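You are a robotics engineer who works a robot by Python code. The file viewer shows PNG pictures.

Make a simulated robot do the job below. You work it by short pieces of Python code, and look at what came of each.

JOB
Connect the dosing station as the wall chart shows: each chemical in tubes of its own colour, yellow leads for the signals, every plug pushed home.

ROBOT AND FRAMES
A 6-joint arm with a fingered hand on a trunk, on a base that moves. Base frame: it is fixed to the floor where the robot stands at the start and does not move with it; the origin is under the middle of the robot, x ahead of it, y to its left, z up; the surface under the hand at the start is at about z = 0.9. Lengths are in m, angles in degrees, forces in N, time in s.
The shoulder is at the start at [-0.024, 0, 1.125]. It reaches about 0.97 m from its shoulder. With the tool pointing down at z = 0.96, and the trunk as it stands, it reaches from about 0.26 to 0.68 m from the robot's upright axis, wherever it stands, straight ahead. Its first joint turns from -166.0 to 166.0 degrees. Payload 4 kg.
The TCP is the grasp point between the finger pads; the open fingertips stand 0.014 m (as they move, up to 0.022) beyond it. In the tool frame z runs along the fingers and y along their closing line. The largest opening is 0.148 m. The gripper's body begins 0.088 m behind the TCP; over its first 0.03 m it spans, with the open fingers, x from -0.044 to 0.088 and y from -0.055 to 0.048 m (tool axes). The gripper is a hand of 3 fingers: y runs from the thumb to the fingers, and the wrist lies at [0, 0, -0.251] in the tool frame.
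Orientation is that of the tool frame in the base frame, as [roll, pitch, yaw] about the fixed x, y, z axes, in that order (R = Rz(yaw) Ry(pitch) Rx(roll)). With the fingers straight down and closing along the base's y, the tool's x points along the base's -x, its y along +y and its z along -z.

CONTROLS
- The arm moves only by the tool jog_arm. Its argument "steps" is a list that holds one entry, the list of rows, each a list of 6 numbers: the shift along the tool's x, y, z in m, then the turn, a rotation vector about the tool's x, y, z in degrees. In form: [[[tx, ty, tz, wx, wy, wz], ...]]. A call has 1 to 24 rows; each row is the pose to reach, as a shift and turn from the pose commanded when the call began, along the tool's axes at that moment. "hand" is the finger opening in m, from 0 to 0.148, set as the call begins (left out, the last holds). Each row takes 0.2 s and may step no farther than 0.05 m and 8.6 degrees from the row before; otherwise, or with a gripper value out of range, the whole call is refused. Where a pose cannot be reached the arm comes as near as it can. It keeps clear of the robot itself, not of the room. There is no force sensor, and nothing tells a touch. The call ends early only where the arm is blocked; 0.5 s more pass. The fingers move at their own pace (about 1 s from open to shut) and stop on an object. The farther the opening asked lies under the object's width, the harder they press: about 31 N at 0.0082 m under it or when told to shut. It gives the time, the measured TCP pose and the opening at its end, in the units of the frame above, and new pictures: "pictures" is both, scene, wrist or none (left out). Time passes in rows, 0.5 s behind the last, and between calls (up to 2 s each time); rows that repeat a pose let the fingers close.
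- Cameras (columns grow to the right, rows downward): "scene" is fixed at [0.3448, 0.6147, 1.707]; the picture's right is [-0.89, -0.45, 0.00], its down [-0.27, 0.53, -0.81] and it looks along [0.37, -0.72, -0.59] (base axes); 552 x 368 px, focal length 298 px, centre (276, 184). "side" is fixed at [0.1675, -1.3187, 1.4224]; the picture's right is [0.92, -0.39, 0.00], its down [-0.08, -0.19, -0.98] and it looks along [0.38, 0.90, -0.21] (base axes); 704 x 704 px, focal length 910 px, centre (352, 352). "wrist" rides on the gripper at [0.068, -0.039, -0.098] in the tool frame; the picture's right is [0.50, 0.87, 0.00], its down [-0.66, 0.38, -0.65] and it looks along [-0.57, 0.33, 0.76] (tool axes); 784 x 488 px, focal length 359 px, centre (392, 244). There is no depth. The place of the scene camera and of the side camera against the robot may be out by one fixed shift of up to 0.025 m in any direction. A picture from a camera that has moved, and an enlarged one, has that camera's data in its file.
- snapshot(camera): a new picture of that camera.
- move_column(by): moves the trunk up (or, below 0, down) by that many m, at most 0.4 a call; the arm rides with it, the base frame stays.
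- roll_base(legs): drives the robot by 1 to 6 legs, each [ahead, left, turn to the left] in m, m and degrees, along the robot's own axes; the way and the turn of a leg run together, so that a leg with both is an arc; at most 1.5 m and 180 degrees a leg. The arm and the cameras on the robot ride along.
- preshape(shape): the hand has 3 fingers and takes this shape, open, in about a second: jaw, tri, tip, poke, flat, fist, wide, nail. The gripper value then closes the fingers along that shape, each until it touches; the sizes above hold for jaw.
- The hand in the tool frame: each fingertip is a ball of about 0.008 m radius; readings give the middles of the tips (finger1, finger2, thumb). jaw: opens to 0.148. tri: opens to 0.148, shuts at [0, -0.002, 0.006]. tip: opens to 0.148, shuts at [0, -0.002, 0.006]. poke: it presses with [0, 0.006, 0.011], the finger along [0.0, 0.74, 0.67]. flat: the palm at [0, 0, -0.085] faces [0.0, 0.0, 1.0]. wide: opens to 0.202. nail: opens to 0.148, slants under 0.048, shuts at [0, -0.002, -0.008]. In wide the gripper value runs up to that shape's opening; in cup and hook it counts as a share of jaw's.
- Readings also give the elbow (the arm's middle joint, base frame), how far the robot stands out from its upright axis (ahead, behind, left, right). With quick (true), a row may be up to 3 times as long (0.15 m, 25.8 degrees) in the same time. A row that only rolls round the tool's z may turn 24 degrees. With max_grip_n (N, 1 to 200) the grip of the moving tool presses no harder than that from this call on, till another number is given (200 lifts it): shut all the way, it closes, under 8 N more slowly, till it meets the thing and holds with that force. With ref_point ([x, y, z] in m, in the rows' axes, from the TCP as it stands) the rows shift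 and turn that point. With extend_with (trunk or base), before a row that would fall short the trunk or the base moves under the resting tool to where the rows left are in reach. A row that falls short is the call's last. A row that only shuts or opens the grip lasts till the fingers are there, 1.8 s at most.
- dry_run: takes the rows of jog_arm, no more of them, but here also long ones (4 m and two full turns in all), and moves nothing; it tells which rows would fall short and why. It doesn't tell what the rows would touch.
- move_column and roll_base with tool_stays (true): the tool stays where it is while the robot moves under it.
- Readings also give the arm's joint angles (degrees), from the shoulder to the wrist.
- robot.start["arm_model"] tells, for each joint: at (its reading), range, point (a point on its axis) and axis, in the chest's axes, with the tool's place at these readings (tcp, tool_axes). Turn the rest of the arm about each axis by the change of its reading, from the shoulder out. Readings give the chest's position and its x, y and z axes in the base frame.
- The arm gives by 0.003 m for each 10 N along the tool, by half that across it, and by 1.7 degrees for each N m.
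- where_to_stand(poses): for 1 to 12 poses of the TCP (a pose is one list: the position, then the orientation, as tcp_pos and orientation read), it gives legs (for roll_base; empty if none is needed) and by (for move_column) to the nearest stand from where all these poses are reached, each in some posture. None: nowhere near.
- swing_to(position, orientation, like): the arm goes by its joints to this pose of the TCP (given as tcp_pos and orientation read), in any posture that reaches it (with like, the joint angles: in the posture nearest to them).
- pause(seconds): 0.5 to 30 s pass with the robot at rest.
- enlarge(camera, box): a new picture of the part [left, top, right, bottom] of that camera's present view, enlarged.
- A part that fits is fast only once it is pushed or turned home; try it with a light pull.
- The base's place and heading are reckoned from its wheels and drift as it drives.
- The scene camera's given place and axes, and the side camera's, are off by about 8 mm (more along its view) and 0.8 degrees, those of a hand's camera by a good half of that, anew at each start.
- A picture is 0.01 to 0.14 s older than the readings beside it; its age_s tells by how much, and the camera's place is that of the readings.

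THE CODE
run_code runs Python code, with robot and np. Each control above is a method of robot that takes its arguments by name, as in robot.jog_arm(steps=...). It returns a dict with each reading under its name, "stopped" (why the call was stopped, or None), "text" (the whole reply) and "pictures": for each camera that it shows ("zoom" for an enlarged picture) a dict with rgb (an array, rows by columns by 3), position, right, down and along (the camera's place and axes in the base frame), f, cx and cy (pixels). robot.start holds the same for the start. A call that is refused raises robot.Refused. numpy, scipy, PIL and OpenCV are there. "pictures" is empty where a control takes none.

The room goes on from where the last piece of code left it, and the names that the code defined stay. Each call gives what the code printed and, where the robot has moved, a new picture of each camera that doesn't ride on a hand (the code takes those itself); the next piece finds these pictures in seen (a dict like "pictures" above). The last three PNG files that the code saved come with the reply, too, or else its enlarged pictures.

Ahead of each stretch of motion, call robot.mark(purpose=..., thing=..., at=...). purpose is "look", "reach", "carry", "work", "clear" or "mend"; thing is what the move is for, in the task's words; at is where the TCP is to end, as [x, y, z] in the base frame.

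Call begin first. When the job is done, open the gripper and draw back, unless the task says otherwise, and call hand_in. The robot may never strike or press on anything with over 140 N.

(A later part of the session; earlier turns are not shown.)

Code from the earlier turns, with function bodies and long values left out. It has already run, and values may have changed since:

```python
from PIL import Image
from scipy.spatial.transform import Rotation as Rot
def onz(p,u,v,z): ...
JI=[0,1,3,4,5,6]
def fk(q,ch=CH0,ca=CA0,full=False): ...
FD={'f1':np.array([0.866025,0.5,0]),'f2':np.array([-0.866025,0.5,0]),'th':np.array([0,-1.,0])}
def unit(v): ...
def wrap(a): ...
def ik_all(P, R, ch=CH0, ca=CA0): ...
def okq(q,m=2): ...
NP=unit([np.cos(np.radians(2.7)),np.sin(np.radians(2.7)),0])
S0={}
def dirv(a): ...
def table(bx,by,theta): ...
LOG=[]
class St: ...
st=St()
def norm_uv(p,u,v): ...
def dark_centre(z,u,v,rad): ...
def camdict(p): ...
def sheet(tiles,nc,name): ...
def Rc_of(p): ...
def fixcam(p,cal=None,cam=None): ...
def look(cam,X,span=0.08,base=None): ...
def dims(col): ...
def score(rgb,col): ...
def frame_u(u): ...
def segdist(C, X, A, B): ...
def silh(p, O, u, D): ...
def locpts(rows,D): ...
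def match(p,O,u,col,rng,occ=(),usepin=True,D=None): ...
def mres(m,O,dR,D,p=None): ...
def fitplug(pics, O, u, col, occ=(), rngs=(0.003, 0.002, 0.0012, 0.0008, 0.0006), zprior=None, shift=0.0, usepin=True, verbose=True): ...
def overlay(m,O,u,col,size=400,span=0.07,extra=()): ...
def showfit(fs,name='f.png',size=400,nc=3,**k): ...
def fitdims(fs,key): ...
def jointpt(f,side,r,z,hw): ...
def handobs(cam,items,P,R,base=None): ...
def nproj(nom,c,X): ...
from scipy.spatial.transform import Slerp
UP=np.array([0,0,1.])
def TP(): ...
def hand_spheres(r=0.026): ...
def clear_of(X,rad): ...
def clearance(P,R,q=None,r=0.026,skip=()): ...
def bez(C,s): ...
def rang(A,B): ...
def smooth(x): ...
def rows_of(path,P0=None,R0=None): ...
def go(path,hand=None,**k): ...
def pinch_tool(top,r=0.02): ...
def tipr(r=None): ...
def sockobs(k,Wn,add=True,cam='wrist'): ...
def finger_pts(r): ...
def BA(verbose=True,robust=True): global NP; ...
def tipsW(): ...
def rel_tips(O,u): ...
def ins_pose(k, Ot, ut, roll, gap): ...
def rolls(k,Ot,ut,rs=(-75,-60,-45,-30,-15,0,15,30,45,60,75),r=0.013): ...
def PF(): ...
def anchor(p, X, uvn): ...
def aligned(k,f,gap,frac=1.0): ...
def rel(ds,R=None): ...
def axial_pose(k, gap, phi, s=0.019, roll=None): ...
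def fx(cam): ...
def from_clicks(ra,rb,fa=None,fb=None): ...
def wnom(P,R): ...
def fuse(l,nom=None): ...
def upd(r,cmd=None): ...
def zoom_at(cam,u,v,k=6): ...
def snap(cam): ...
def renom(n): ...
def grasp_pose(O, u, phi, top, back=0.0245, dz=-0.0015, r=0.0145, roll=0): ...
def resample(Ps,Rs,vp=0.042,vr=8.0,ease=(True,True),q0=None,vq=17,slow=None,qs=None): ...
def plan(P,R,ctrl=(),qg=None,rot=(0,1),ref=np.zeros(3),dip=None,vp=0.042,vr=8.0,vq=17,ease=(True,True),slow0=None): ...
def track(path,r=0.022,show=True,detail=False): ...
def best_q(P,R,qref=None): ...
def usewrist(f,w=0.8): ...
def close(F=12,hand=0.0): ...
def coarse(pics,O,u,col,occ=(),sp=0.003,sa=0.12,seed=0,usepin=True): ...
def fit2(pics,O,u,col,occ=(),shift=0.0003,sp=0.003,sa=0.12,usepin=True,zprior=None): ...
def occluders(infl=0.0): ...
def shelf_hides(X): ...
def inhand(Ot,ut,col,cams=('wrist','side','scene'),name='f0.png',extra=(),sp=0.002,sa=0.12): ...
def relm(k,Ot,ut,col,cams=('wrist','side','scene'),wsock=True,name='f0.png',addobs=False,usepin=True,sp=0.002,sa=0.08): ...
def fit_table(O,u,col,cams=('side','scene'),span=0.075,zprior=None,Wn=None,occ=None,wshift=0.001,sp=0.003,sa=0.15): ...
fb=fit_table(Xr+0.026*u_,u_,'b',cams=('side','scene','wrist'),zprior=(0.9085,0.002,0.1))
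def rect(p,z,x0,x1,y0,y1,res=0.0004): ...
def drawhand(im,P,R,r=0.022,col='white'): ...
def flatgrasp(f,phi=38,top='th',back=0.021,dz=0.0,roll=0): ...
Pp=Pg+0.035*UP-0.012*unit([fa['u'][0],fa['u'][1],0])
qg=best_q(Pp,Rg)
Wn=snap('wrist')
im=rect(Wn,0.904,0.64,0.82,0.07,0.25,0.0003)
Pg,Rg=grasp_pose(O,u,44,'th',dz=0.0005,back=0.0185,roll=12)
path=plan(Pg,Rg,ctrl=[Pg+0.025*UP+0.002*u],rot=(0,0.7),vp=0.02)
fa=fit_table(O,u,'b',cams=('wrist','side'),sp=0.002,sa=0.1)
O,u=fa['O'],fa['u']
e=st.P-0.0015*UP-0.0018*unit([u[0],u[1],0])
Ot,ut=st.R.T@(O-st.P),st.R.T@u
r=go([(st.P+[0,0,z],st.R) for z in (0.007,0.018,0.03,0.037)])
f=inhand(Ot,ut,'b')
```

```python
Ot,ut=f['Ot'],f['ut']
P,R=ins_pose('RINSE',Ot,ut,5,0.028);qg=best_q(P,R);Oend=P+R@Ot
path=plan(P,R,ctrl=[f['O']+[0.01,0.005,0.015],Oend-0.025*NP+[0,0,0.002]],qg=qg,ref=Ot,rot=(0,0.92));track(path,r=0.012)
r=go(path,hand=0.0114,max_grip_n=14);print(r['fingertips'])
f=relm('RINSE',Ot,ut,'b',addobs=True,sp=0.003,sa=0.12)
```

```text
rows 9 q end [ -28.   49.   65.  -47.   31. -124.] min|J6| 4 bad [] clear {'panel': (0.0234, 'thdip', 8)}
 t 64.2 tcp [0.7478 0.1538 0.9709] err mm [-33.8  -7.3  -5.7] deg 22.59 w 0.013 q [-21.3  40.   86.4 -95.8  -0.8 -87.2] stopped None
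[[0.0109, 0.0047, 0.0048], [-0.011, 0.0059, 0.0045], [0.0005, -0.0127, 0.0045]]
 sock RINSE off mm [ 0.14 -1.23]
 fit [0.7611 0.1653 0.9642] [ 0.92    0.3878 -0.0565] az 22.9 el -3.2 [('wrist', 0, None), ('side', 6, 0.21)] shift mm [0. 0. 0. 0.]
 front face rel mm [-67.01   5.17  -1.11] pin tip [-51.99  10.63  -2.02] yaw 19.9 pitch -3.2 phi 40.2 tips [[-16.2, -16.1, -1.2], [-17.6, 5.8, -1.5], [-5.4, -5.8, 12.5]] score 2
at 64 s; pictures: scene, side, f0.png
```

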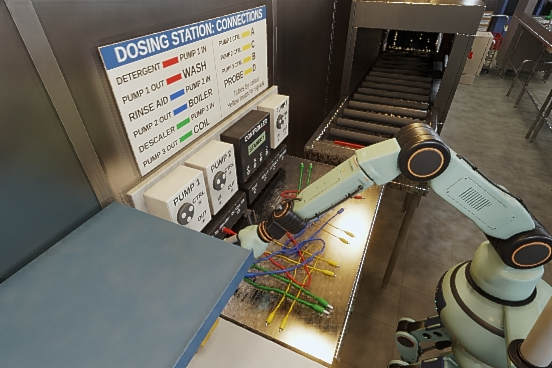

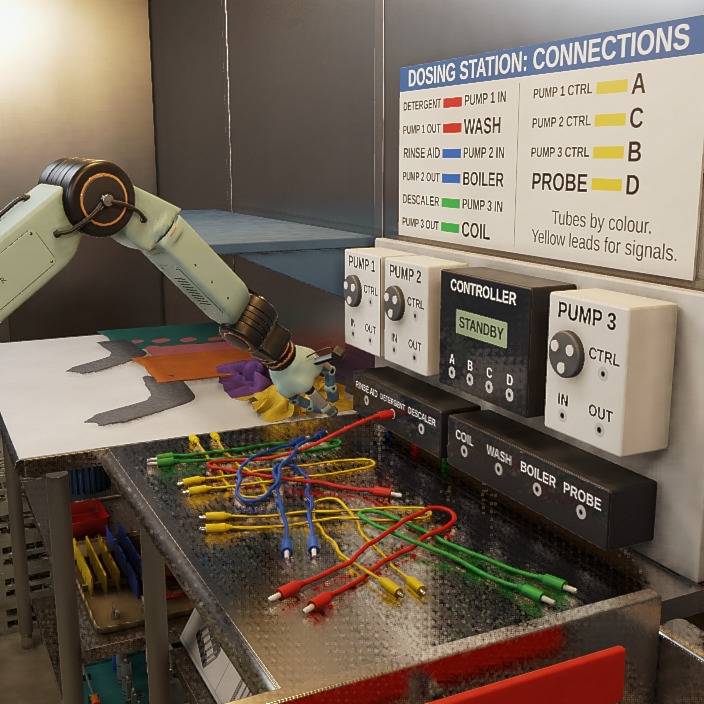

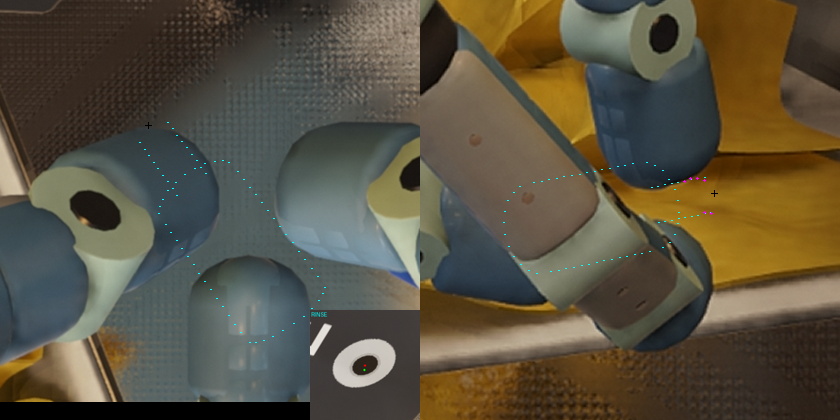

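```python
print(r['text'])
a=look('side',[0.72,0.14,0.915],0.16);Image.fromarray(a['rgb']).save('z0.png');Wn=snap('wrist');Image.fromarray(Wn['rgb']).save('w0.png')
for l in LOG[-6:]: print(l['time'],l['width'],l['fingertips'])
print(robot.start.keys())
```

```text
time: 64.2
tcp_pos: [0.7478, 0.1536, 0.9703]
orientation: [-133.4, 1.2, -66.3]
width: 0.013
shape: jaw
fingertips: [[0.0109, 0.0047, 0.0048], [-0.011, 0.0059, 0.0045], [0.0005, -0.0127, 0.0045]]
joint angles: [-21.3, 40.0, 0.0, 86.4, -95.8, -0.8, -87.2]
elbow: [0.3272, -0.0307, 1.35]
out of reach, approached as far as the arm can: row 5 (row 5: the arm can't take that pose from this posture; short by 0.004 m and 4.0 degrees)
joints allow a turn about the tool's z of: [340.0, -150.0]
trunk travel left (down, up): [-0.275, 0.042]
robot x, y, heading: [0.0684, -0.1276, -0.2]
stands out: [0.702, 0.278, 0.359, 0.26]
chest position: [0.015, -0.1309, 1.1297]
chest axes: [[0.9912, 0.0007, -0.1323], [-0.0006, 1.0, 0.0003], [0.1323, -0.0002, 0.9912]]
54.0 0.0 [[0.0087, 0.0045, 0.007], [-0.0092, 0.0046, 0.0069], [0.0005, -0.0052, 0.0062]]
56.1 0.027 [[0.0192, 0.0116, 0.006], [-0.0197, 0.0113, 0.0055], [0.0001, -0.0223, 0.006]]
57.8 0.027 [[0.0178, 0.0092, 0.0061], [-0.0191, 0.0103, 0.0062], [0.0001, -0.0223, 0.006]]
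59.1 0.0158 [[0.0137, 0.0043, 0.0047], [-0.0122, 0.0049, 0.0048], [0.0002, -0.0097, 0.0021]]
60.4 0.0152 [[0.0131, 0.0065, 0.0056], [-0.013, 0.0068, 0.0063], [0.0, -0.0147, 0.0049]]
64.2 0.013 [[0.0109, 0.0047, 0.0048], [-0.011, 0.0059, 0.0045], [0.0005, -0.0127, 0.0045]]
dict_keys(['stopped', 'text', 'time', 'tcp_pos', 'orientation', 'width', 'shape', 'fingertips', 'joint angles', 'elbow', 'trunk travel left (down, up)', 'robot x, y, heading', 'stands out', 'chest position', 'chest axes', 'pictures', 'arm_model'])
at 64 s; pictures: z0.png, w0.png
```

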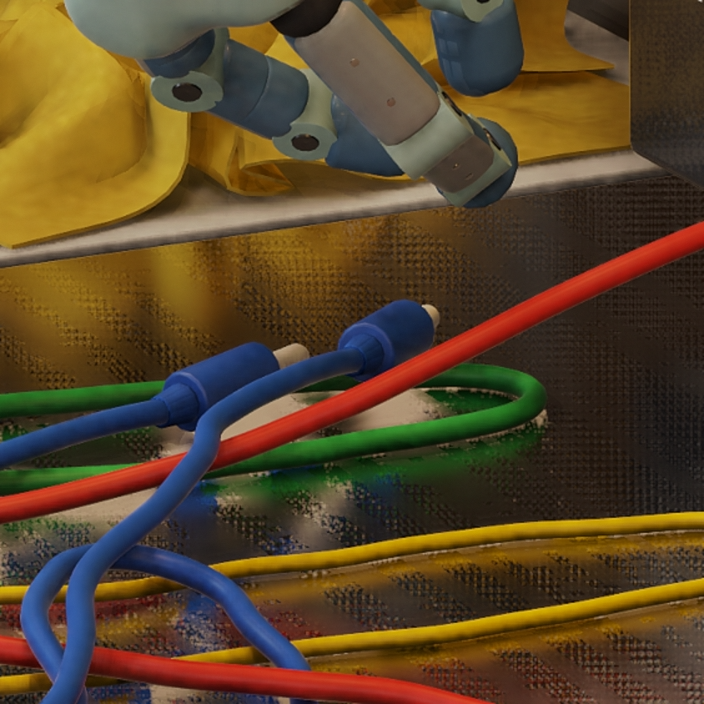

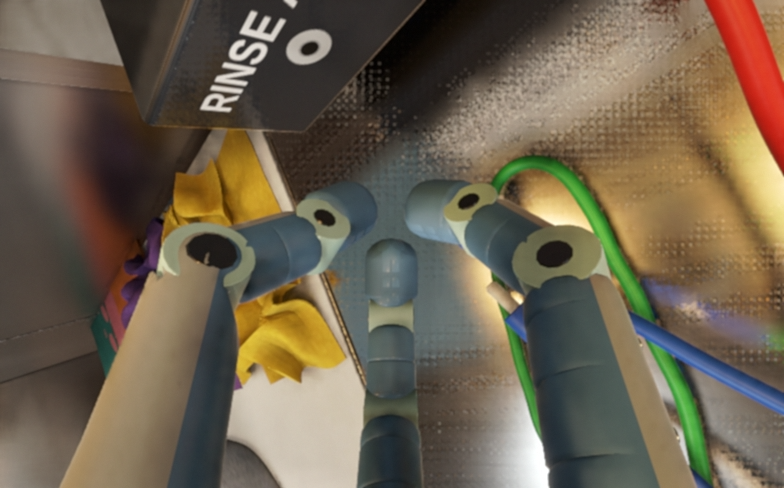

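```python
class Short(Exception): pass
def plan(P,R,ctrl=(),qg=None,rot=(0,1),ref=np.zeros(3),dip=None,vp=0.042,vr=8.0,vq=17,ease=(True,True),slow0=None):
    P0,R0,q0=st.P,st.R,st.q;ss=np.linspace(0,1,121);C=[P0+R0@ref]+list(ctrl)+[P+R@ref];fr=np.clip((ss-rot[0])/(rot[1]-rot[0]),0,1);qs=None
    if qg is None: Rs=list(Slerp([0,1],Rot.from_matrix([R0,R]))(fr).as_matrix())
    else:
        j6=q0[5]+(qg[5]-q0[5])*fr+(dip or 0)*4*fr*(1-fr)
        w=(np.clip((np.abs(j6)-9)/12,0,1)+1e-3)*np.gradient(fr);f5=np.cumsum(w)-w[0];f5=f5/max(f5[-1],1e-9)
        j5=q0[4]+(qg[4]-q0[4])*f5;j7=q0[6]+(qg[6]-q0[6])*fr-((j5-q0[4])-(qg[4]-q0[4])*fr)*np.cos(np.radians(j6))
        Rs=[];qs=[];q=q0.copy()
        for i,s in enumerate(ss):
            q[4:]=j5[i],j6[i],j7[i];X=bez(C,s)
            for it in range(8):
                p,r,pts,axs=fk(q,st.ch,st.ca,True);x=p+r@ref;J=np.cross(axs[:3],x-pts[:3]).T;dq=np.degrees(J.T@np.linalg.solve(J@J.T+1e-4*np.eye(3),X-x));q[[0,1,3]]+=np.clip(dq,-5,5)
                if np.linalg.norm(X-x)<1e-5: break
            Rs.append(r);qs.append(q.copy())
        e0=Rot.from_matrix(Rs[0].T@R0).as_rotvec();e1=Rot.from_matrix(Rs[-1].T@R).as_rotvec()
        Rs=[r@Rot.from_rotvec(e0*(1-s)+e1*s).as_matrix() for r,s in zip(Rs,ss)]
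    Ps=[bez(C,s)-r@ref for s,r in zip(ss,Rs)]
    slow=None if slow0 is None else [1+slow0*max(0,1-np.linalg.norm(p-Ps[0])/0.04) for p in Ps]
    return resample(Ps,Rs,vp,vr,ease,vq=vq,qs=qs,slow=slow)
def dry(path):
    t=robot.dry_run(steps=[rows_of(path[:24])])['text'];ok=t.startswith('every row is in reach')
    if not ok: print('DRY',t)
    return ok
def go(path,hand=None,check=True,**k):
    while path:
        n=len(path) if len(path)<=24 else (len(path)+1)//2 if len(path)<=48 else 24
        while max(rang(st.R,p[1]) for p in path[:n])>172: n-=1
        part,path=path[:n],path[n:];kw=dict(k)
        if hand is not None: kw['hand']=hand
        if check and max(rang(st.R,p[1]) for p in part)>5 and not dry(part): raise Short('dry run')
        r=robot.jog_arm(steps=[rows_of(part)],**kw);upd(r)
        print(' t',r['time'],'tcp',st.P,'err mm',np.round((st.P-part[-1][0])*1e3,1),'deg',round(rang(st.R,part[-1][1]),2),'w',r['width'],'q',st.q[JI])
        if r['stopped'] or 'out of reach' in r['text']: print(r['text']);raise Short('stopped')
    return r
upd(r)
fa=fit_table(fa['O'],fa['u'],'b',cams=('side',),sp=0.004,zprior=(0.9115,0.0007,0.2));showfit([fa],'f1.png',nc=1)
O,u=fa['O'],fa['u']
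Pg,Rg=grasp_pose(O,u,42,'th',dz=0.0,back=0.0205,roll=12);Pp=Pg+0.03*UP-0.008*u;qg=best_q(Pp,Rg)
robot.mark(purpose='mend',thing='blue tube plug for RINSE AID',at=Pg.tolist())
path=plan(Pp,Rg,qg=qg);track(path)
r=go(path,hand=0.028)
Wn=snap('wrist');Image.fromarray(Wn['rgb']).save('w0.png')
fa=fit_table(fa['O'],fa['u'],'b',cams=('wrist','side'),Wn=Wn,sp=0.004)
fb=fit_table(fb['O'],fb['u'],'b',cams=('wrist','side'),Wn=Wn,sp=0.003);showfit([fa,fb],'f0.png',nc=4,size=320)
```

```text
fit [0.7419 0.1626 0.9115] [ 0.6687  0.7397 -0.0754] az 47.9 el -4.3 [('side', 24, 0.02)] shift mm [-0. -0.]
  score 27
 rows 6 q end [ -12.   44.   79. -115.  -34.  -83.] min|J6| 5 bad [] clear {'table': (0.0261, 'f1tip', 5)}
 t 66.2 tcp [0.7253 0.1425 0.9499] err mm [-0.3  0.5 -1.7] deg 0.24 w 0.0278 q [ -11.6   44.4   79.2 -115.1  -33.7  -82.6]
 fit [0.7405 0.1575 0.9132] [ 0.6496  0.7538 -0.099 ] az 49.2 el -5.7 [('wrist', 26, 0.02), ('side', 17, 0.02)] shift mm [-0.3   0.36  0.03  0.03]
  score 34
 fit [0.7    0.1516 0.9093] [0.8594 0.511  0.0195] az 30.7 el 1.1 [('wrist', 33, 0.05), ('side', 40, 0.03)] shift mm [-0.71  0.47  0.04  0.07]
  score 53
at 66 s; pictures: scene, side, f1.png, w0.png, f0.png
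```

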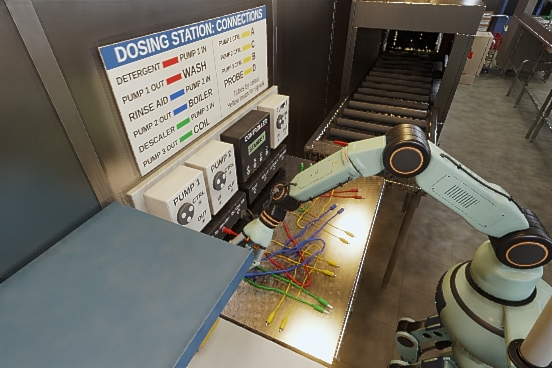

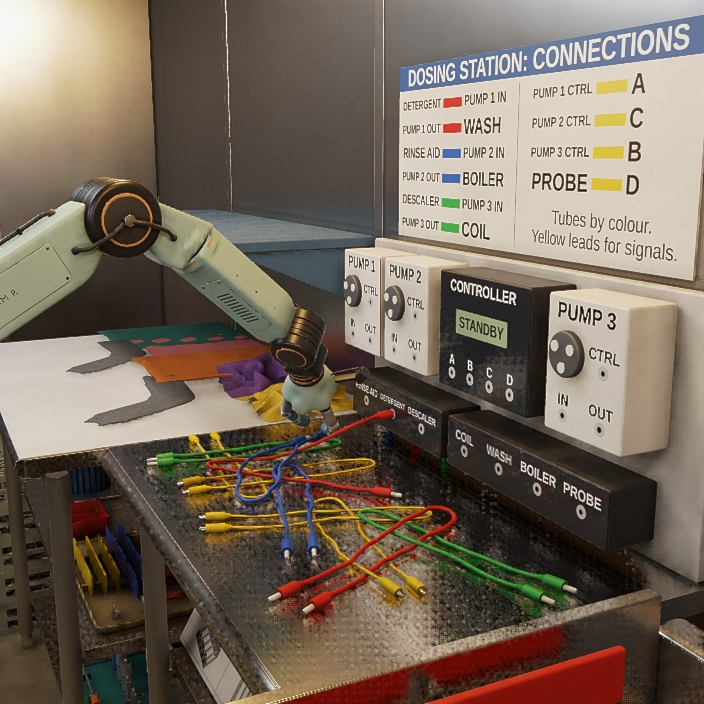

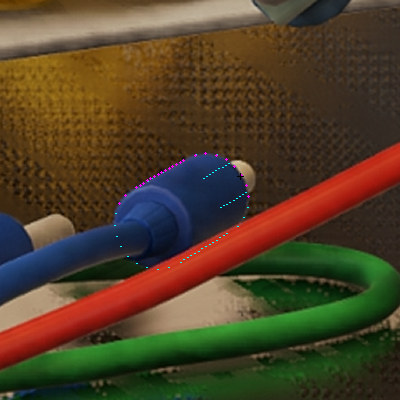

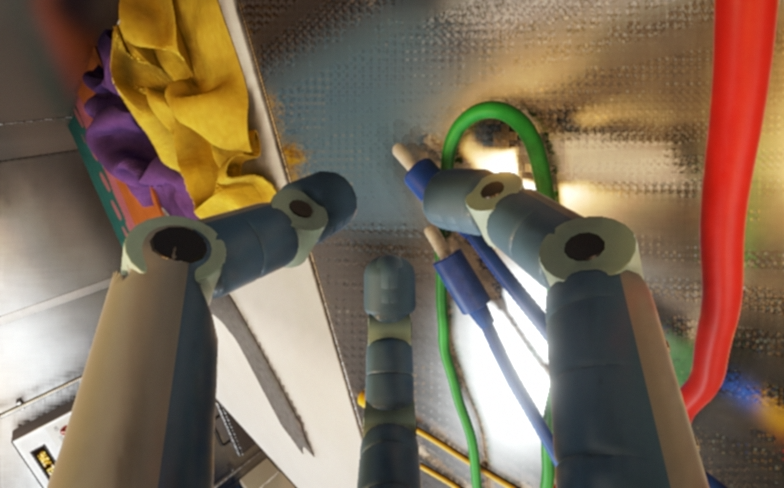

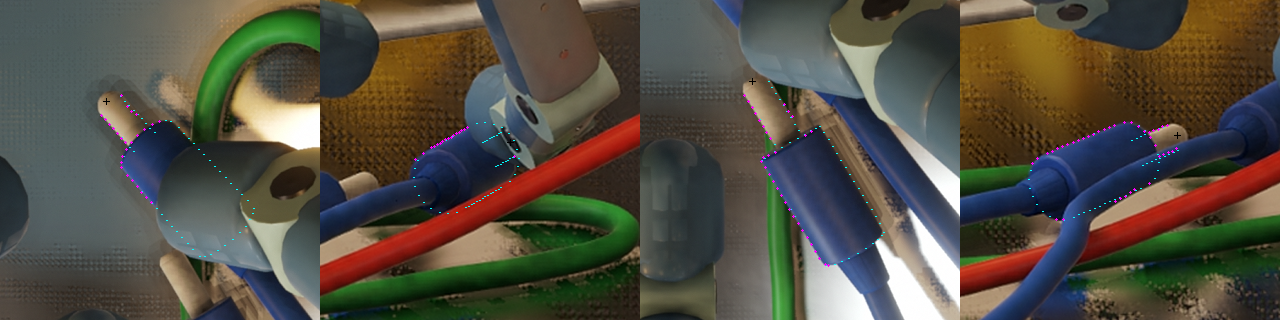

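```python
usewrist(fa,0.7)
O,u=fa['O'],fa['u']
Pg,Rg=grasp_pose(O,u,42,'th',dz=0.0,back=0.019,roll=15)
path=plan(Pg,Rg,ctrl=[Pg+0.02*UP],rot=(0,0.7),vp=0.02);track(path)
r=go(path);print(r['fingertips'],rel_tips(O,u))
fa=fit_table(O,u,'b',cams=('wrist','side'),sp=0.002,sa=0.1);showfit([fa],'f0.png',nc=2);print(rel_tips(fa['O'],fa['u']))
```

```text
rows 4 q end [ -11.   49.   74. -117.  -37.  -80.] min|J6| 35 bad [] clear {'table': (-0.0033, 'f1tip', 3)}
 t 67.5 tcp [0.7318 0.1421 0.9261] err mm [ 0.5 -1.5  3. ] deg 0.49 w 0.0278 q [ -10.8   48.8   74.5 -117.   -36.9  -80. ]
[[0.0179, 0.0089, 0.0053], [-0.0189, 0.0114, 0.005], [0.0003, -0.0226, 0.0063]] [[-20.6, -18.2, -3.3], [-22.4, 17.8, 4.4], [1.1, -7.0, 23.3]]
 fit [0.7403 0.1588 0.9128] [ 0.6614  0.7477 -0.0593] az 48.5 el -3.4 [('wrist', 35, 0.03), ('side', 26, 0.03)] shift mm [-0.37  0.46  0.04  0.03]
  score 55
[[-21.4, -19.5, -2.1], [-23.3, 16.5, 5.7], [1.3, -8.0, 23.6]]
at 67 s; pictures: scene, side, f0.png
```

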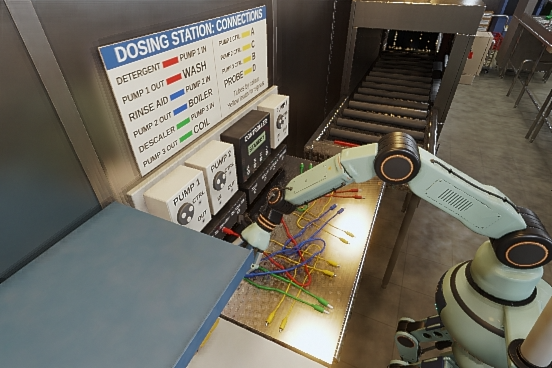

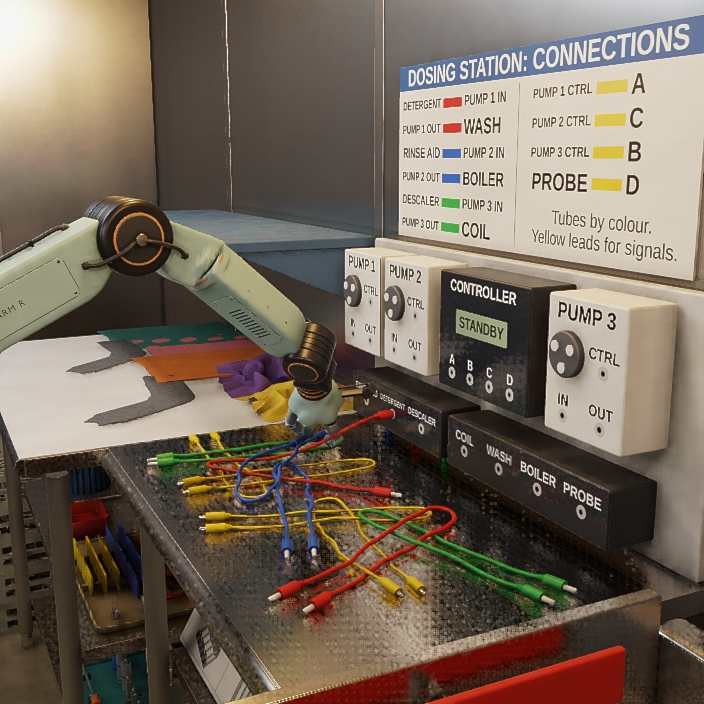

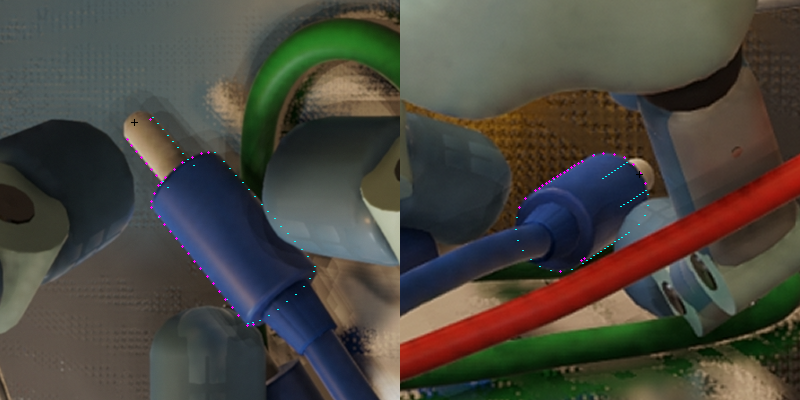

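```python
O,u=fa['O'],fa['u'];lat=unit(np.cross(u,UP))
e=st.P-0.0025*UP-0.001*lat
r=go([(st.P+(e-st.P)*0.8,st.R)]+[(e,st.R)]*3,hand=0.0098,max_grip_n=20);print(r['fingertips'],rel_tips(O,u))
Ot,ut=st.R.T@(O-st.P),st.R.T@u
robot.mark(purpose='carry',thing='blue tube plug to RINSE AID',at=(S0['RINSE']-0.022*NP+[0,0,0.008]).tolist())
r=go([(st.P+[0,0,z],st.R) for z in (0.007,0.018,0.03,0.037)]);print(r['fingertips'])
f=inhand(Ot,ut,'b',name='f1.png')
def pinch_offset(f):
    T=tipsW();c=T.mean(0);top=max(range(3),key=lambda i:(T[i]-f['O'])@f['u']);m=np.mean([T[i] for i in range(3) if i!=top],0)-f['O']
    d=T[top]-f['O'];d=d-f['u']*(d@f['u']);return 1e3*(m@unit(d)),1e3*(m@f['u'])
print('offset, station',pinch_offset(f))
Ot,ut=f['Ot'],f['ut']
assert f['score']>20 and pinch_offset(f)[0]<5.5
P,R=ins_pose('RINSE',Ot,ut,8,0.028);qg=best_q(P,R);Oend=P+R@Ot
path=plan(P,R,ctrl=[f['O']+[0.01,0.005,0.015],Oend-0.025*NP+[0,0,0.002]],qg=qg,ref=Ot,rot=(0,0.95));track(path,r=0.012)
r=go(path);print(r['fingertips'])
f=relm('RINSE',Ot,ut,'b',addobs=True,sp=0.003,sa=0.12);print(pinch_offset(f))
```

```text
t 68.8 tcp [0.7317 0.1434 0.9229] err mm [ 0.7  0.7 -0.7] deg 0.19 w 0.0121 q [ -10.8   49.2   74.4 -116.4  -36.9  -80.6]
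[[0.012, 0.0015, 0.0036], [-0.0107, 0.0022, 0.004], [0.0001, -0.005, 0.0009]] [[-16.3, -14.5, 2.5], [-16.5, 7.7, 7.6], [-13.7, -4.6, 11.9]]
 t 70.1 tcp [0.7326 0.1436 0.9586] err mm [ 0.8  0.3 -1.3] deg 0.05 w 0.0094 q [ -10.9   46.    74.2 -120.4  -38.5  -75.5]
[[0.0111, 0.0069, 0.0064], [-0.0113, 0.0069, 0.0064], [0.0, -0.0131, 0.0065]]
 fit [0.7435 0.1591 0.9468] [ 0.5964  0.802  -0.0338] az 53.4 el -1.9 [('wrist', 3, 0.47), ('side', 0, None)] shift mm [-0.  0.  0. -0.]
 in hand [ 0.0007 -0.0058  0.0215] [-0.0875 -0.6943  0.7144] phi 44.4 tips [[-20.5, -8.7, -0.9], [-18.6, 12.9, 4.9], [-5.6, -2.9, 15.4]] score 1
offset, station (np.float64(1.5837183615601491), np.float64(-19.5337875631075))
Traceback (most recent call last):
  File "code66", line 14, in <module>
    assert f['score']>20 and pinch_offset(f)[0]<5.5
           ^^^^^^^^^^^^^^^^^^^^^^^^^^^^^^^^^^^^^^^^
AssertionError
at 70 s; pictures: scene, side, f1.png
```

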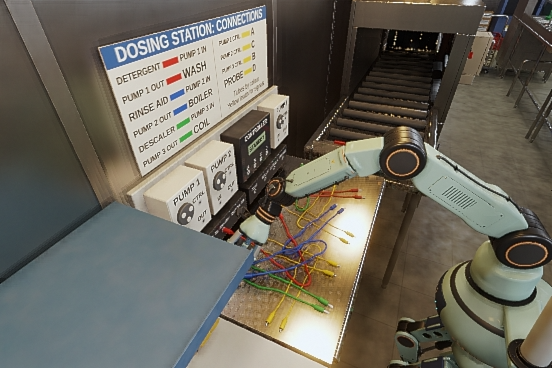

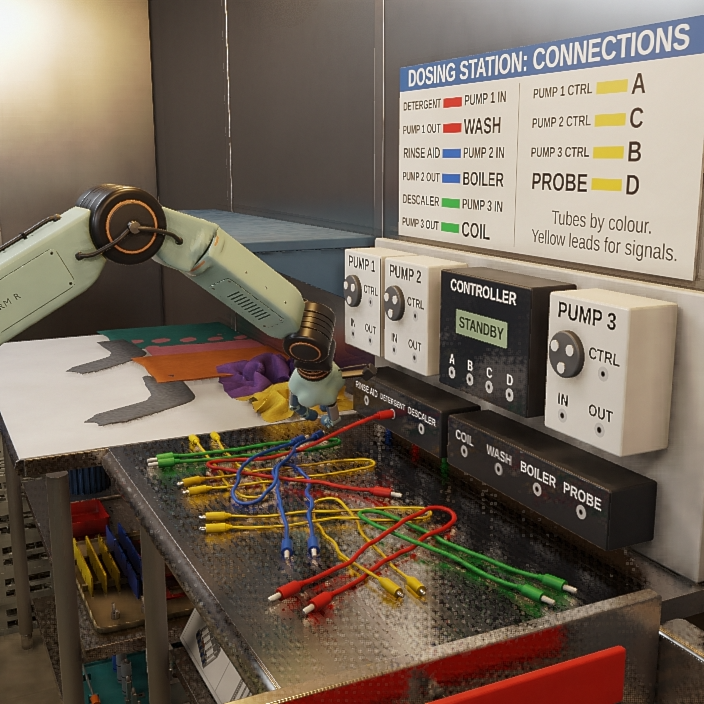

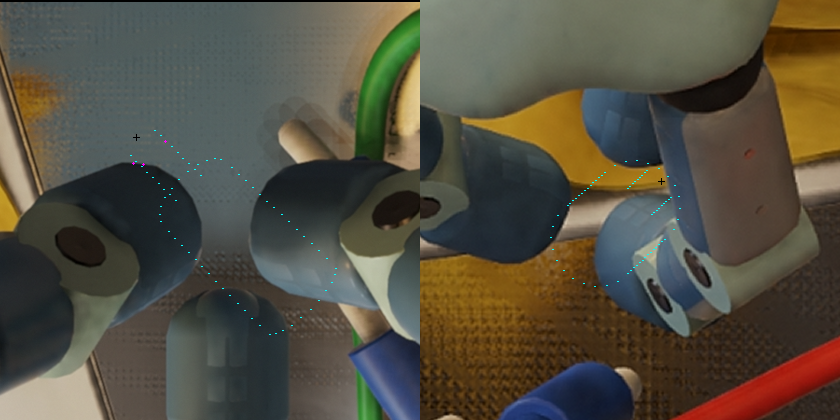

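```python
Wn=snap('wrist');Image.fromarray(Wn['rgb']).save('w0.png')
fa=fit_table(fa['O'],fa['u'],'b',cams=('wrist','side'),Wn=Wn,sp=0.004)
fb=fit_table(fb['O'],fb['u'],'b',cams=('wrist','side'),Wn=Wn,sp=0.003);showfit([fa,fb],'f0.png',nc=4,size=320)
im=rect(Wn,0.905,0.64,0.82,0.07,0.25,0.0003);drawhand(im,*grasp_pose(fa['O'],fa['u'],44,'th',dz=0.0,back=0.019,roll=12));im.save('s.png')
```

```text
fit [0.7339 0.1553 0.914 ] [ 0.6577  0.7498 -0.0724] az 48.7 el -4.2 [('wrist', 3, 0.01), ('side', 27, 0.03)] shift mm [-0.32  0.28  0.03  0.03]
  score 30
 fit [0.6997 0.1555 0.9094] [0.8312 0.5557 0.0169] az 33.8 el 1.0 [('wrist', 21, 0.06), ('side', 41, 0.07)] shift mm [-0.51  0.34  0.02  0.05]
  score 50
at 70 s; pictures: w0.png, f0.png, s.png
```

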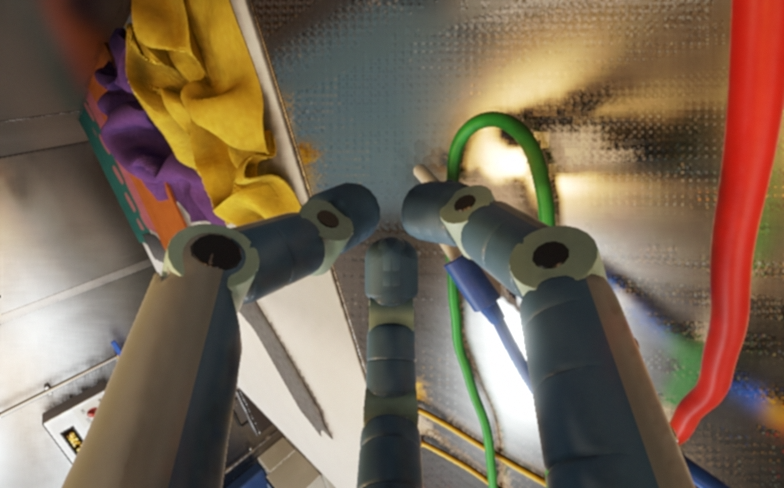

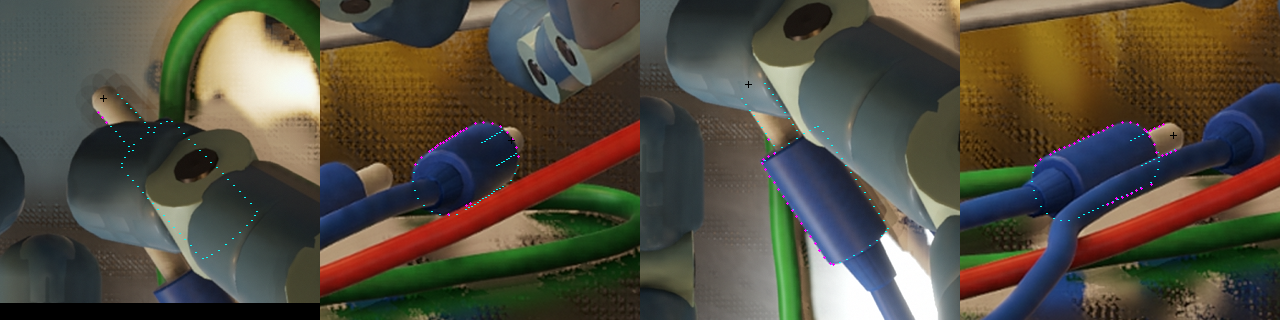

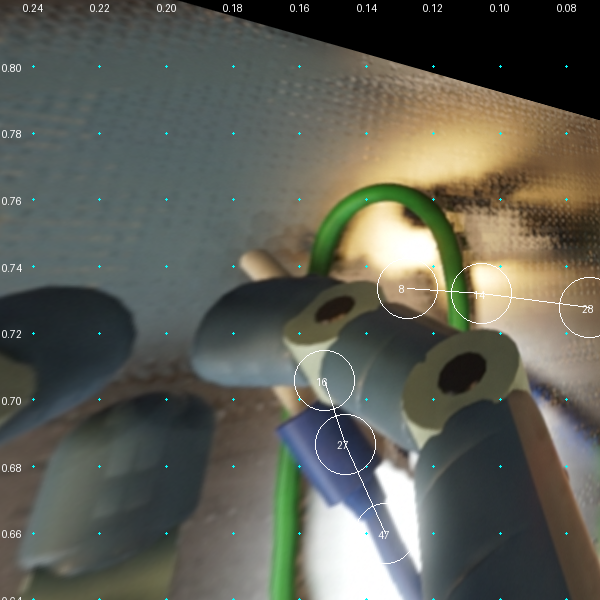

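```python
usewrist(fb,0.7)
O,u=fa['O'],fa['u'];lat=unit(np.cross(u,UP))
def tips_at(P,R,w): r_=w/2+0.0083;return np.array([P+R@(FD[k]*r_+[0,0,0.006]) for k in ('f1','f2','th')])
P1,R1=grasp_pose(O,u,44,'th',dz=0.003,back=0.018,roll=15);P1=P1+0.001*lat
print(tips_at(P1,R1,0.024))
robot.mark(purpose='mend',thing='blue tube plug for RINSE AID',at=P1.tolist())
r=go(plan(P1,R1,ctrl=[P1+0.02*UP],rot=(0,0.7),vp=0.02),hand=0.024,max_grip_n=4);print(tipsW())
P2,R2=grasp_pose(O,u,44,'th',dz=0.003,back=0.016,roll=6);P2=P2-0.009*lat
print(tips_at(P2,R2,0.04))
r=go([(P1+(P2-P1)*s,Slerp([0,1],Rot.from_matrix([R1,R2]))(s).as_matrix()) for s in (0.5,1)],hand=0.04);print(tipsW())
Wn=snap('wrist');Image.fromarray(Wn['rgb']).save('w0.png')
fa=fit_table(O,u,'b',cams=('wrist','side'),sp=0.003,sa=0.1);showfit([fa],'f0.png',nc=2);print(rel_tips(fa['O'],fa['u']))
Image.fromarray(look('side',O-0.03*u,0.12)['rgb']).save('z1.png')
```

```text
[[0.734  0.1294 0.9109]
 [0.7089 0.1523 0.9199]
 [0.7406 0.1541 0.935 ]]
 t 71.3 tcp [0.7259 0.1418 0.9261] err mm [-0.1  0.2 -0.2] deg 0.28 w 0.0233 q [ -10.9   48.1   75.5 -117.9  -37.1  -78.9]
[[0.7336 0.1317 0.9112]
 [0.7091 0.1522 0.9197]
 [0.7399 0.1549 0.9344]]
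[[0.7316 0.1304 0.91  ]
 [0.6952 0.1628 0.9151]
 [0.7367 0.1682 0.9407]]
 t 72.3 tcp [0.7182 0.1506 0.9281] err mm [-0.7  0.   1.7] deg 0.43 w 0.0439 q [ -13.8   44.9   81.4 -115.   -28.   -87.4]
[[0.7329 0.1265 0.9092]
 [0.6952 0.1637 0.9203]
 [0.7357 0.1684 0.9424]]
 fit [0.7224 0.1524 0.9102] [ 0.6312  0.7714 -0.0804] az 50.7 el -4.6 [('wrist', 39, 0.03), ('side', 23, 0.02)] shift mm [-0.08  0.33  0.03  0.  ]
  score 55
[[-13.2, -24.5, -2.1], [-9.2, 28.2, 9.4], [18.2, -0.1, 33.7]]
at 73 s; pictures: scene, side, w0.png, f0.png, z1.png
```

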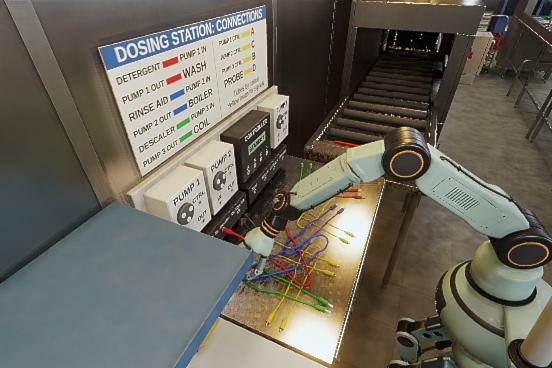

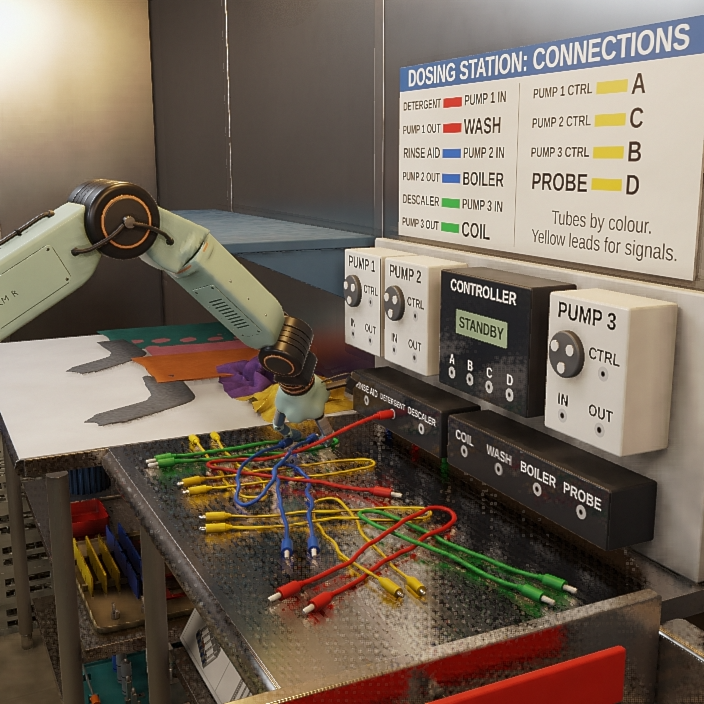

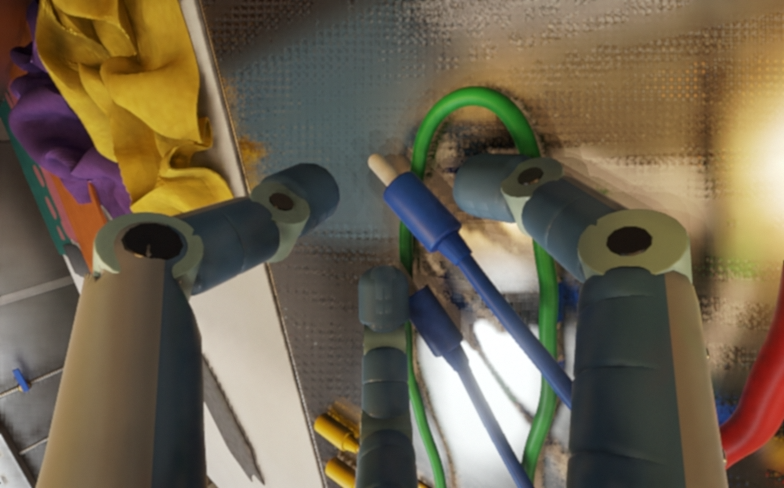

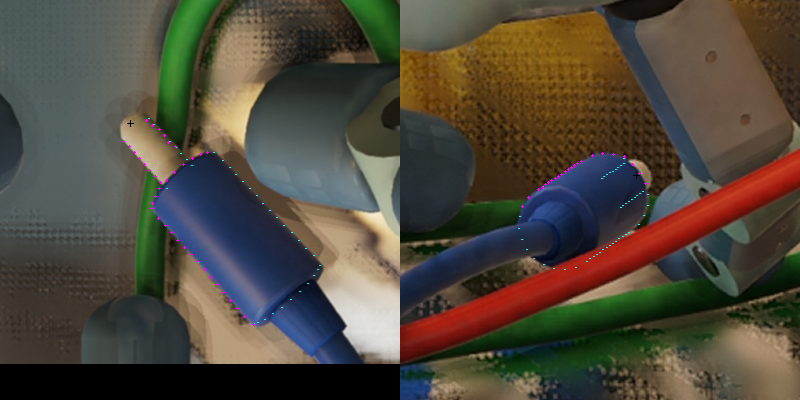

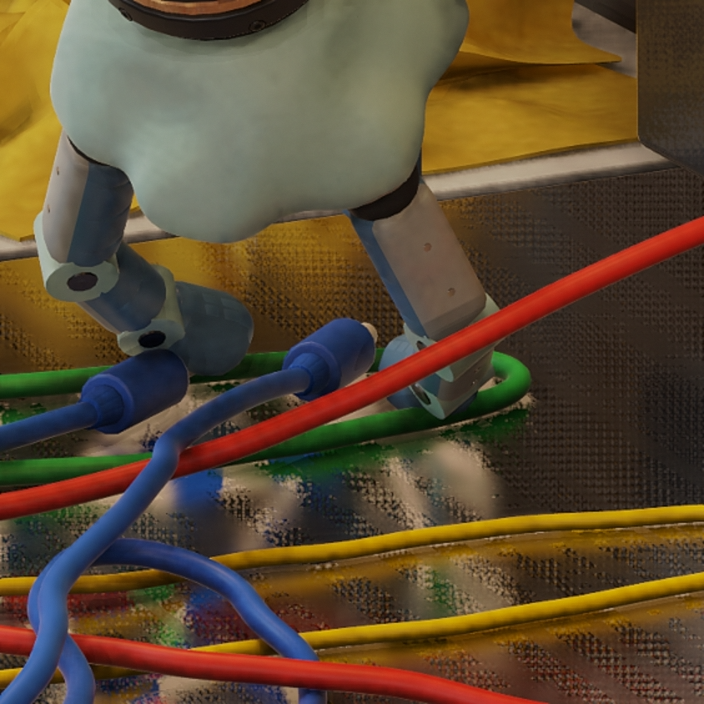

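```python
zs=look('side',[0.68,0.155,0.91],0.08);Xr=onz(look('side',O-0.03*u,0.12),112,407,0.9095);print(Xr)
fb=fit_table(Xr+0.026*dirv(38),dirv(38),'b',cams=('wrist','side','scene'),sp=0.004,sa=0.15);showfit([fb],'f0.png',nc=3)
def plug_spheres(f):
    D=dims(f['col']);O,u=f['O'],f['u']
    return [(O-s*u,D['Rb']) for s in np.linspace(0.004,D['Lb']-0.004,6)]+[(O+s*u,D['Rp']) for s in np.linspace(0.002,D['Lp']-0.002,4)]+[(O-s*u,0.004) for s in (0.029,0.034)]+[(O-s*u,0.003 if f['col']!='y' else 0.002) for s in np.arange(0.04,0.07,0.005)]
def finger_clear(P,R,w,obs,top='th'):
    out={}
    for k in FD:
        if k==top: continue
        pts=[P+R@(FD[k]*a+[0,0,z]) for a,z in finger_pts(w/2+0.0083)]
        S=[(pts[2]+(pts[3]-pts[2])*s,0.0085) for s in np.linspace(0,1,5)]+[(pts[1]+(pts[2]-pts[1])*s,0.009) for s in np.linspace(0,0.8,4)]
        out[k]=(round(1e3*min(np.linalg.norm(x-c)-r1-r2 for x,r1 in S for c,r2 in obs),1),np.round((np.array(pts)[[3,2],2]-0.9005)*1e3,1).tolist())
    return out
O,u=fa['O'],fa['u']
for phi in (42,48):
    for roll in (0,6,12):
        P,R=grasp_pose(O,u,phi,'th',dz=0.003,back=0.0195,roll=roll);print(phi,roll,finger_clear(P,R,0.026,plug_spheres(fb)),finger_clear(P,R,0.014,plug_spheres(fb)))
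```

```text
[0.6554 0.1346 0.9095]
 fit [0.6751 0.157  0.9075] [ 0.7334  0.678  -0.0492] az 42.7 el -2.8 [('wrist', 14, 0.01), ('side', 24, 0.06), ('scene', 28, 0.15)] shift mm [-0.29  0.19  0.03  0.02  0.02  0.06]
  score 50
42 0 {'f1': (np.float64(43.5), [10.9, 19.5]), 'f2': (np.float64(-0.0), [10.9, 19.5])} {'f1': (np.float64(39.0), [12.9, 21.1]), 'f2': (np.float64(3.5), [12.9, 21.1])}
42 6 {'f1': (np.float64(42.9), [9.0, 16.3]), 'f2': (np.float64(2.6), [12.8, 22.7])} {'f1': (np.float64(38.6), [11.6, 18.3]), 'f2': (np.float64(6.3), [14.3, 23.8])}
42 12 {'f1': (np.float64(42.2), [7.1, 13.1]), 'f2': (np.float64(4.8), [14.8, 25.8])} {'f1': (np.float64(38.1), [10.2, 15.5]), 'f2': (np.float64(8.7), [15.7, 26.5])}
48 0 {'f1': (np.float64(43.4), [11.0, 21.5]), 'f2': (np.float64(1.4), [11.0, 21.5])} {'f1': (np.float64(38.9), [12.9, 22.9]), 'f2': (np.float64(5.1), [12.9, 22.9])}
48 6 {'f1': (np.float64(42.9), [9.1, 18.3]), 'f2': (np.float64(3.7), [13.0, 24.6])} {'f1': (np.float64(38.6), [11.5, 20.1]), 'f2': (np.float64(7.5), [14.2, 25.6])}
48 12 {'f1': (np.float64(42.2), [7.3, 15.0]), 'f2': (np.float64(5.7), [14.9, 27.7])} {'f1': (np.float64(38.1), [10.1, 17.2]), 'f2': (np.float64(9.8), [15.6, 28.2])}
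at 73 s; pictures: f0.png
```

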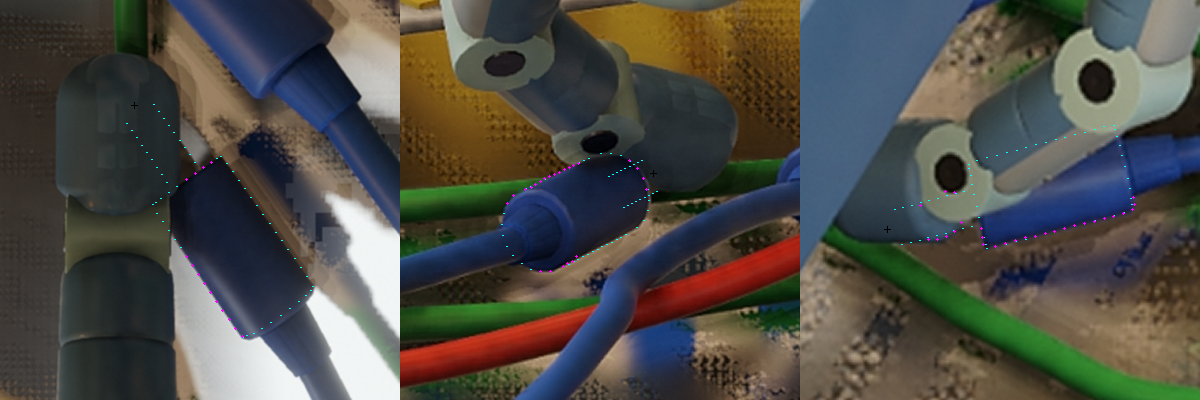

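```python
usewrist(fa,0.7)
Pg,Rg=grasp_pose(O,u,41,'th',dz=-0.001,back=0.020,roll=3)
path=plan(Pg,Rg,ctrl=[st.P+0.012*UP,Pg+0.016*UP],rot=(0,0.7),vp=0.012);track(path)
r=go(path,hand=0.027);print(r['fingertips'],tipsW())
fa=fit_table(O,u,'b',cams=('wrist','side'),sp=0.002,sa=0.1);showfit([fa],'f0.png',nc=2);print(rel_tips(fa['O'],fa['u']))
```

```text
rows 5 q end [ -13.   44.   86. -102.  -27. -105.] min|J6| 27 bad [] clear {'table': (-0.0038, 'f1tip', 4)}
 t 74.6 tcp [0.7119 0.1359 0.9227] err mm [ 0.5 -2.3  3.6] deg 0.12 w 0.026 q [ -12.5   43.8   86.3 -103.   -26.8 -104.1]
[[0.0164, 0.0082, 0.0049], [-0.016, 0.0046, 0.0044], [0.0008, -0.0216, 0.0064]] [[0.7226 0.1239 0.9126]
 [0.6992 0.1462 0.9172]
 [0.7257 0.1504 0.9332]]
 fit [0.7218 0.1511 0.9102] [ 0.6453  0.7605 -0.0719] az 49.7 el -4.1 [('wrist', 33, 0.02), ('side', 21, 0.02)] shift mm [-0.29  0.35  0.04  0.02]
  score 54
[[-20.3, -18.3, 1.0], [-18.8, 14.0, 5.7], [0.3, -3.5, 23.2]]
at 75 s; pictures: scene, side, f0.png
```

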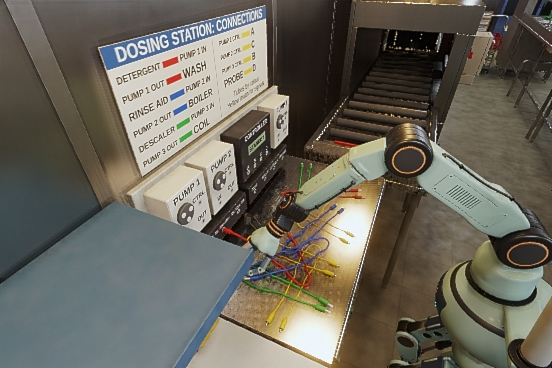

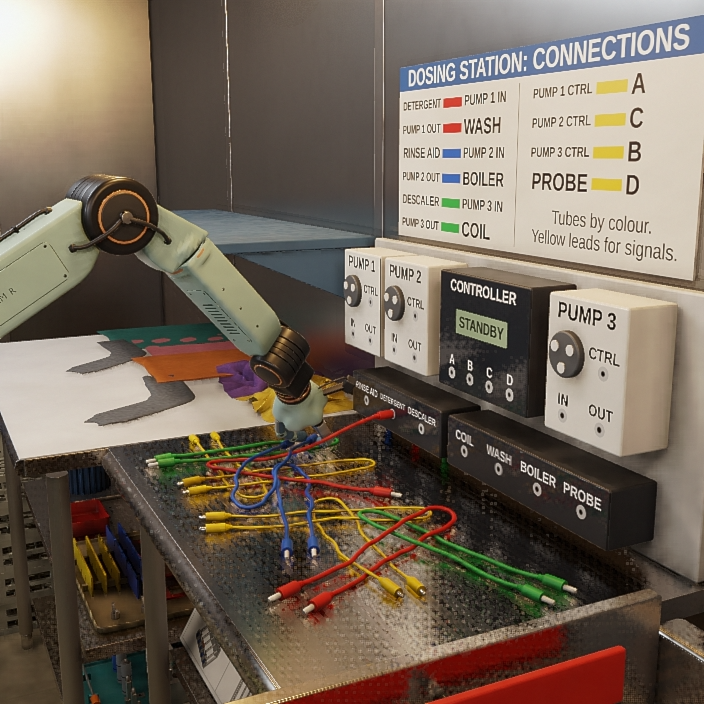

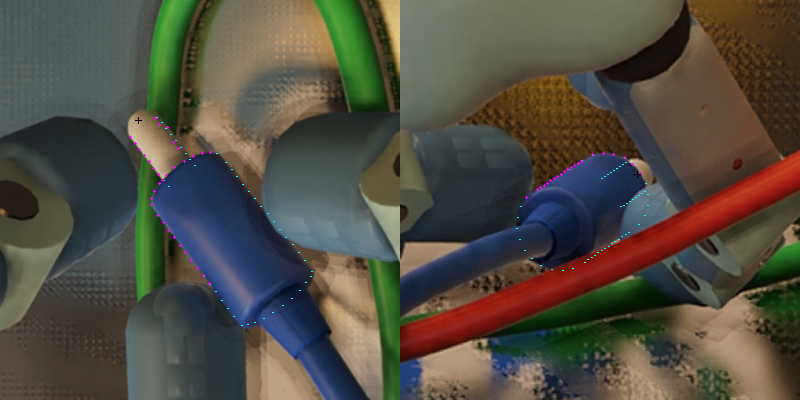

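```python
O,u=fa['O'],fa['u'];lat=unit(np.cross(u,UP));uh=unit([u[0],u[1],0])
e=st.P+0.0005*UP-0.001*lat-0.002*uh
r=go([(st.P+(e-st.P)*0.8,st.R)]+[(e,st.R)]*3,hand=0.0135,max_grip_n=4);print(r['fingertips'],rel_tips(O,u))
Ot,ut=st.R.T@(O-st.P),st.R.T@u
robot.mark(purpose='carry',thing='blue tube plug to RINSE AID',at=(S0['RINSE']-0.022*NP+[0,0,0.008]).tolist())
r=go([(st.P+z*UP+a_*uh,st.R) for z,a_ in ((0.006,0),(0.014,0.004),(0.021,0.016),(0.026,0.03),(0.028,0.037))]);print(r['fingertips'])
f=inhand(Ot,ut,'b',name='f1.png');print('offset, station',pinch_offset(f))
```

```text
t 75.6 tcp [0.71   0.1364 0.9185] err mm [ 0.1  1.3 -4.8] deg 0.39 w 0.0155 q [ -12.7   43.8   87.  -101.6  -26.2 -105.8]
[[0.0138, 0.0039, 0.0048], [-0.0134, 0.0047, 0.0059], [-0.0006, -0.0116, 0.0036]] [[-18.2, -14.1, 0.2], [-18.3, 13.1, 0.1], [-9.0, -0.1, 13.3]]
 t 77.1 tcp [0.7333 0.1656 0.9454] err mm [-0.6  1.  -1.1] deg 0.14 w 0.0136 q [ -14.9   45.    79.  -114.5  -26.8  -89.9]
[[0.0126, 0.0079, 0.007], [-0.0141, 0.0087, 0.0066], [0.0001, -0.0151, 0.006]]
 fit [0.7429 0.18   0.9318] [0.6232 0.7812 0.0371] az 51.4 el 2.1 [('wrist', 19, 0.06), ('side', 20, 0.05)] shift mm [-0.07  0.08  0.46  0.3 ]
 in hand [-0.0012 -0.0028  0.0218] [-0.0198 -0.7405  0.6718] phi 47.8 tips [[-18.1, -13.6, 3.1], [-18.5, 13.1, 4.1], [-1.5, -2.2, 19.9]] score 46
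offset, station (np.float64(3.6386242815488057), np.float64(-18.302018717590656))
at 77 s; pictures: scene, side, f1.png
```

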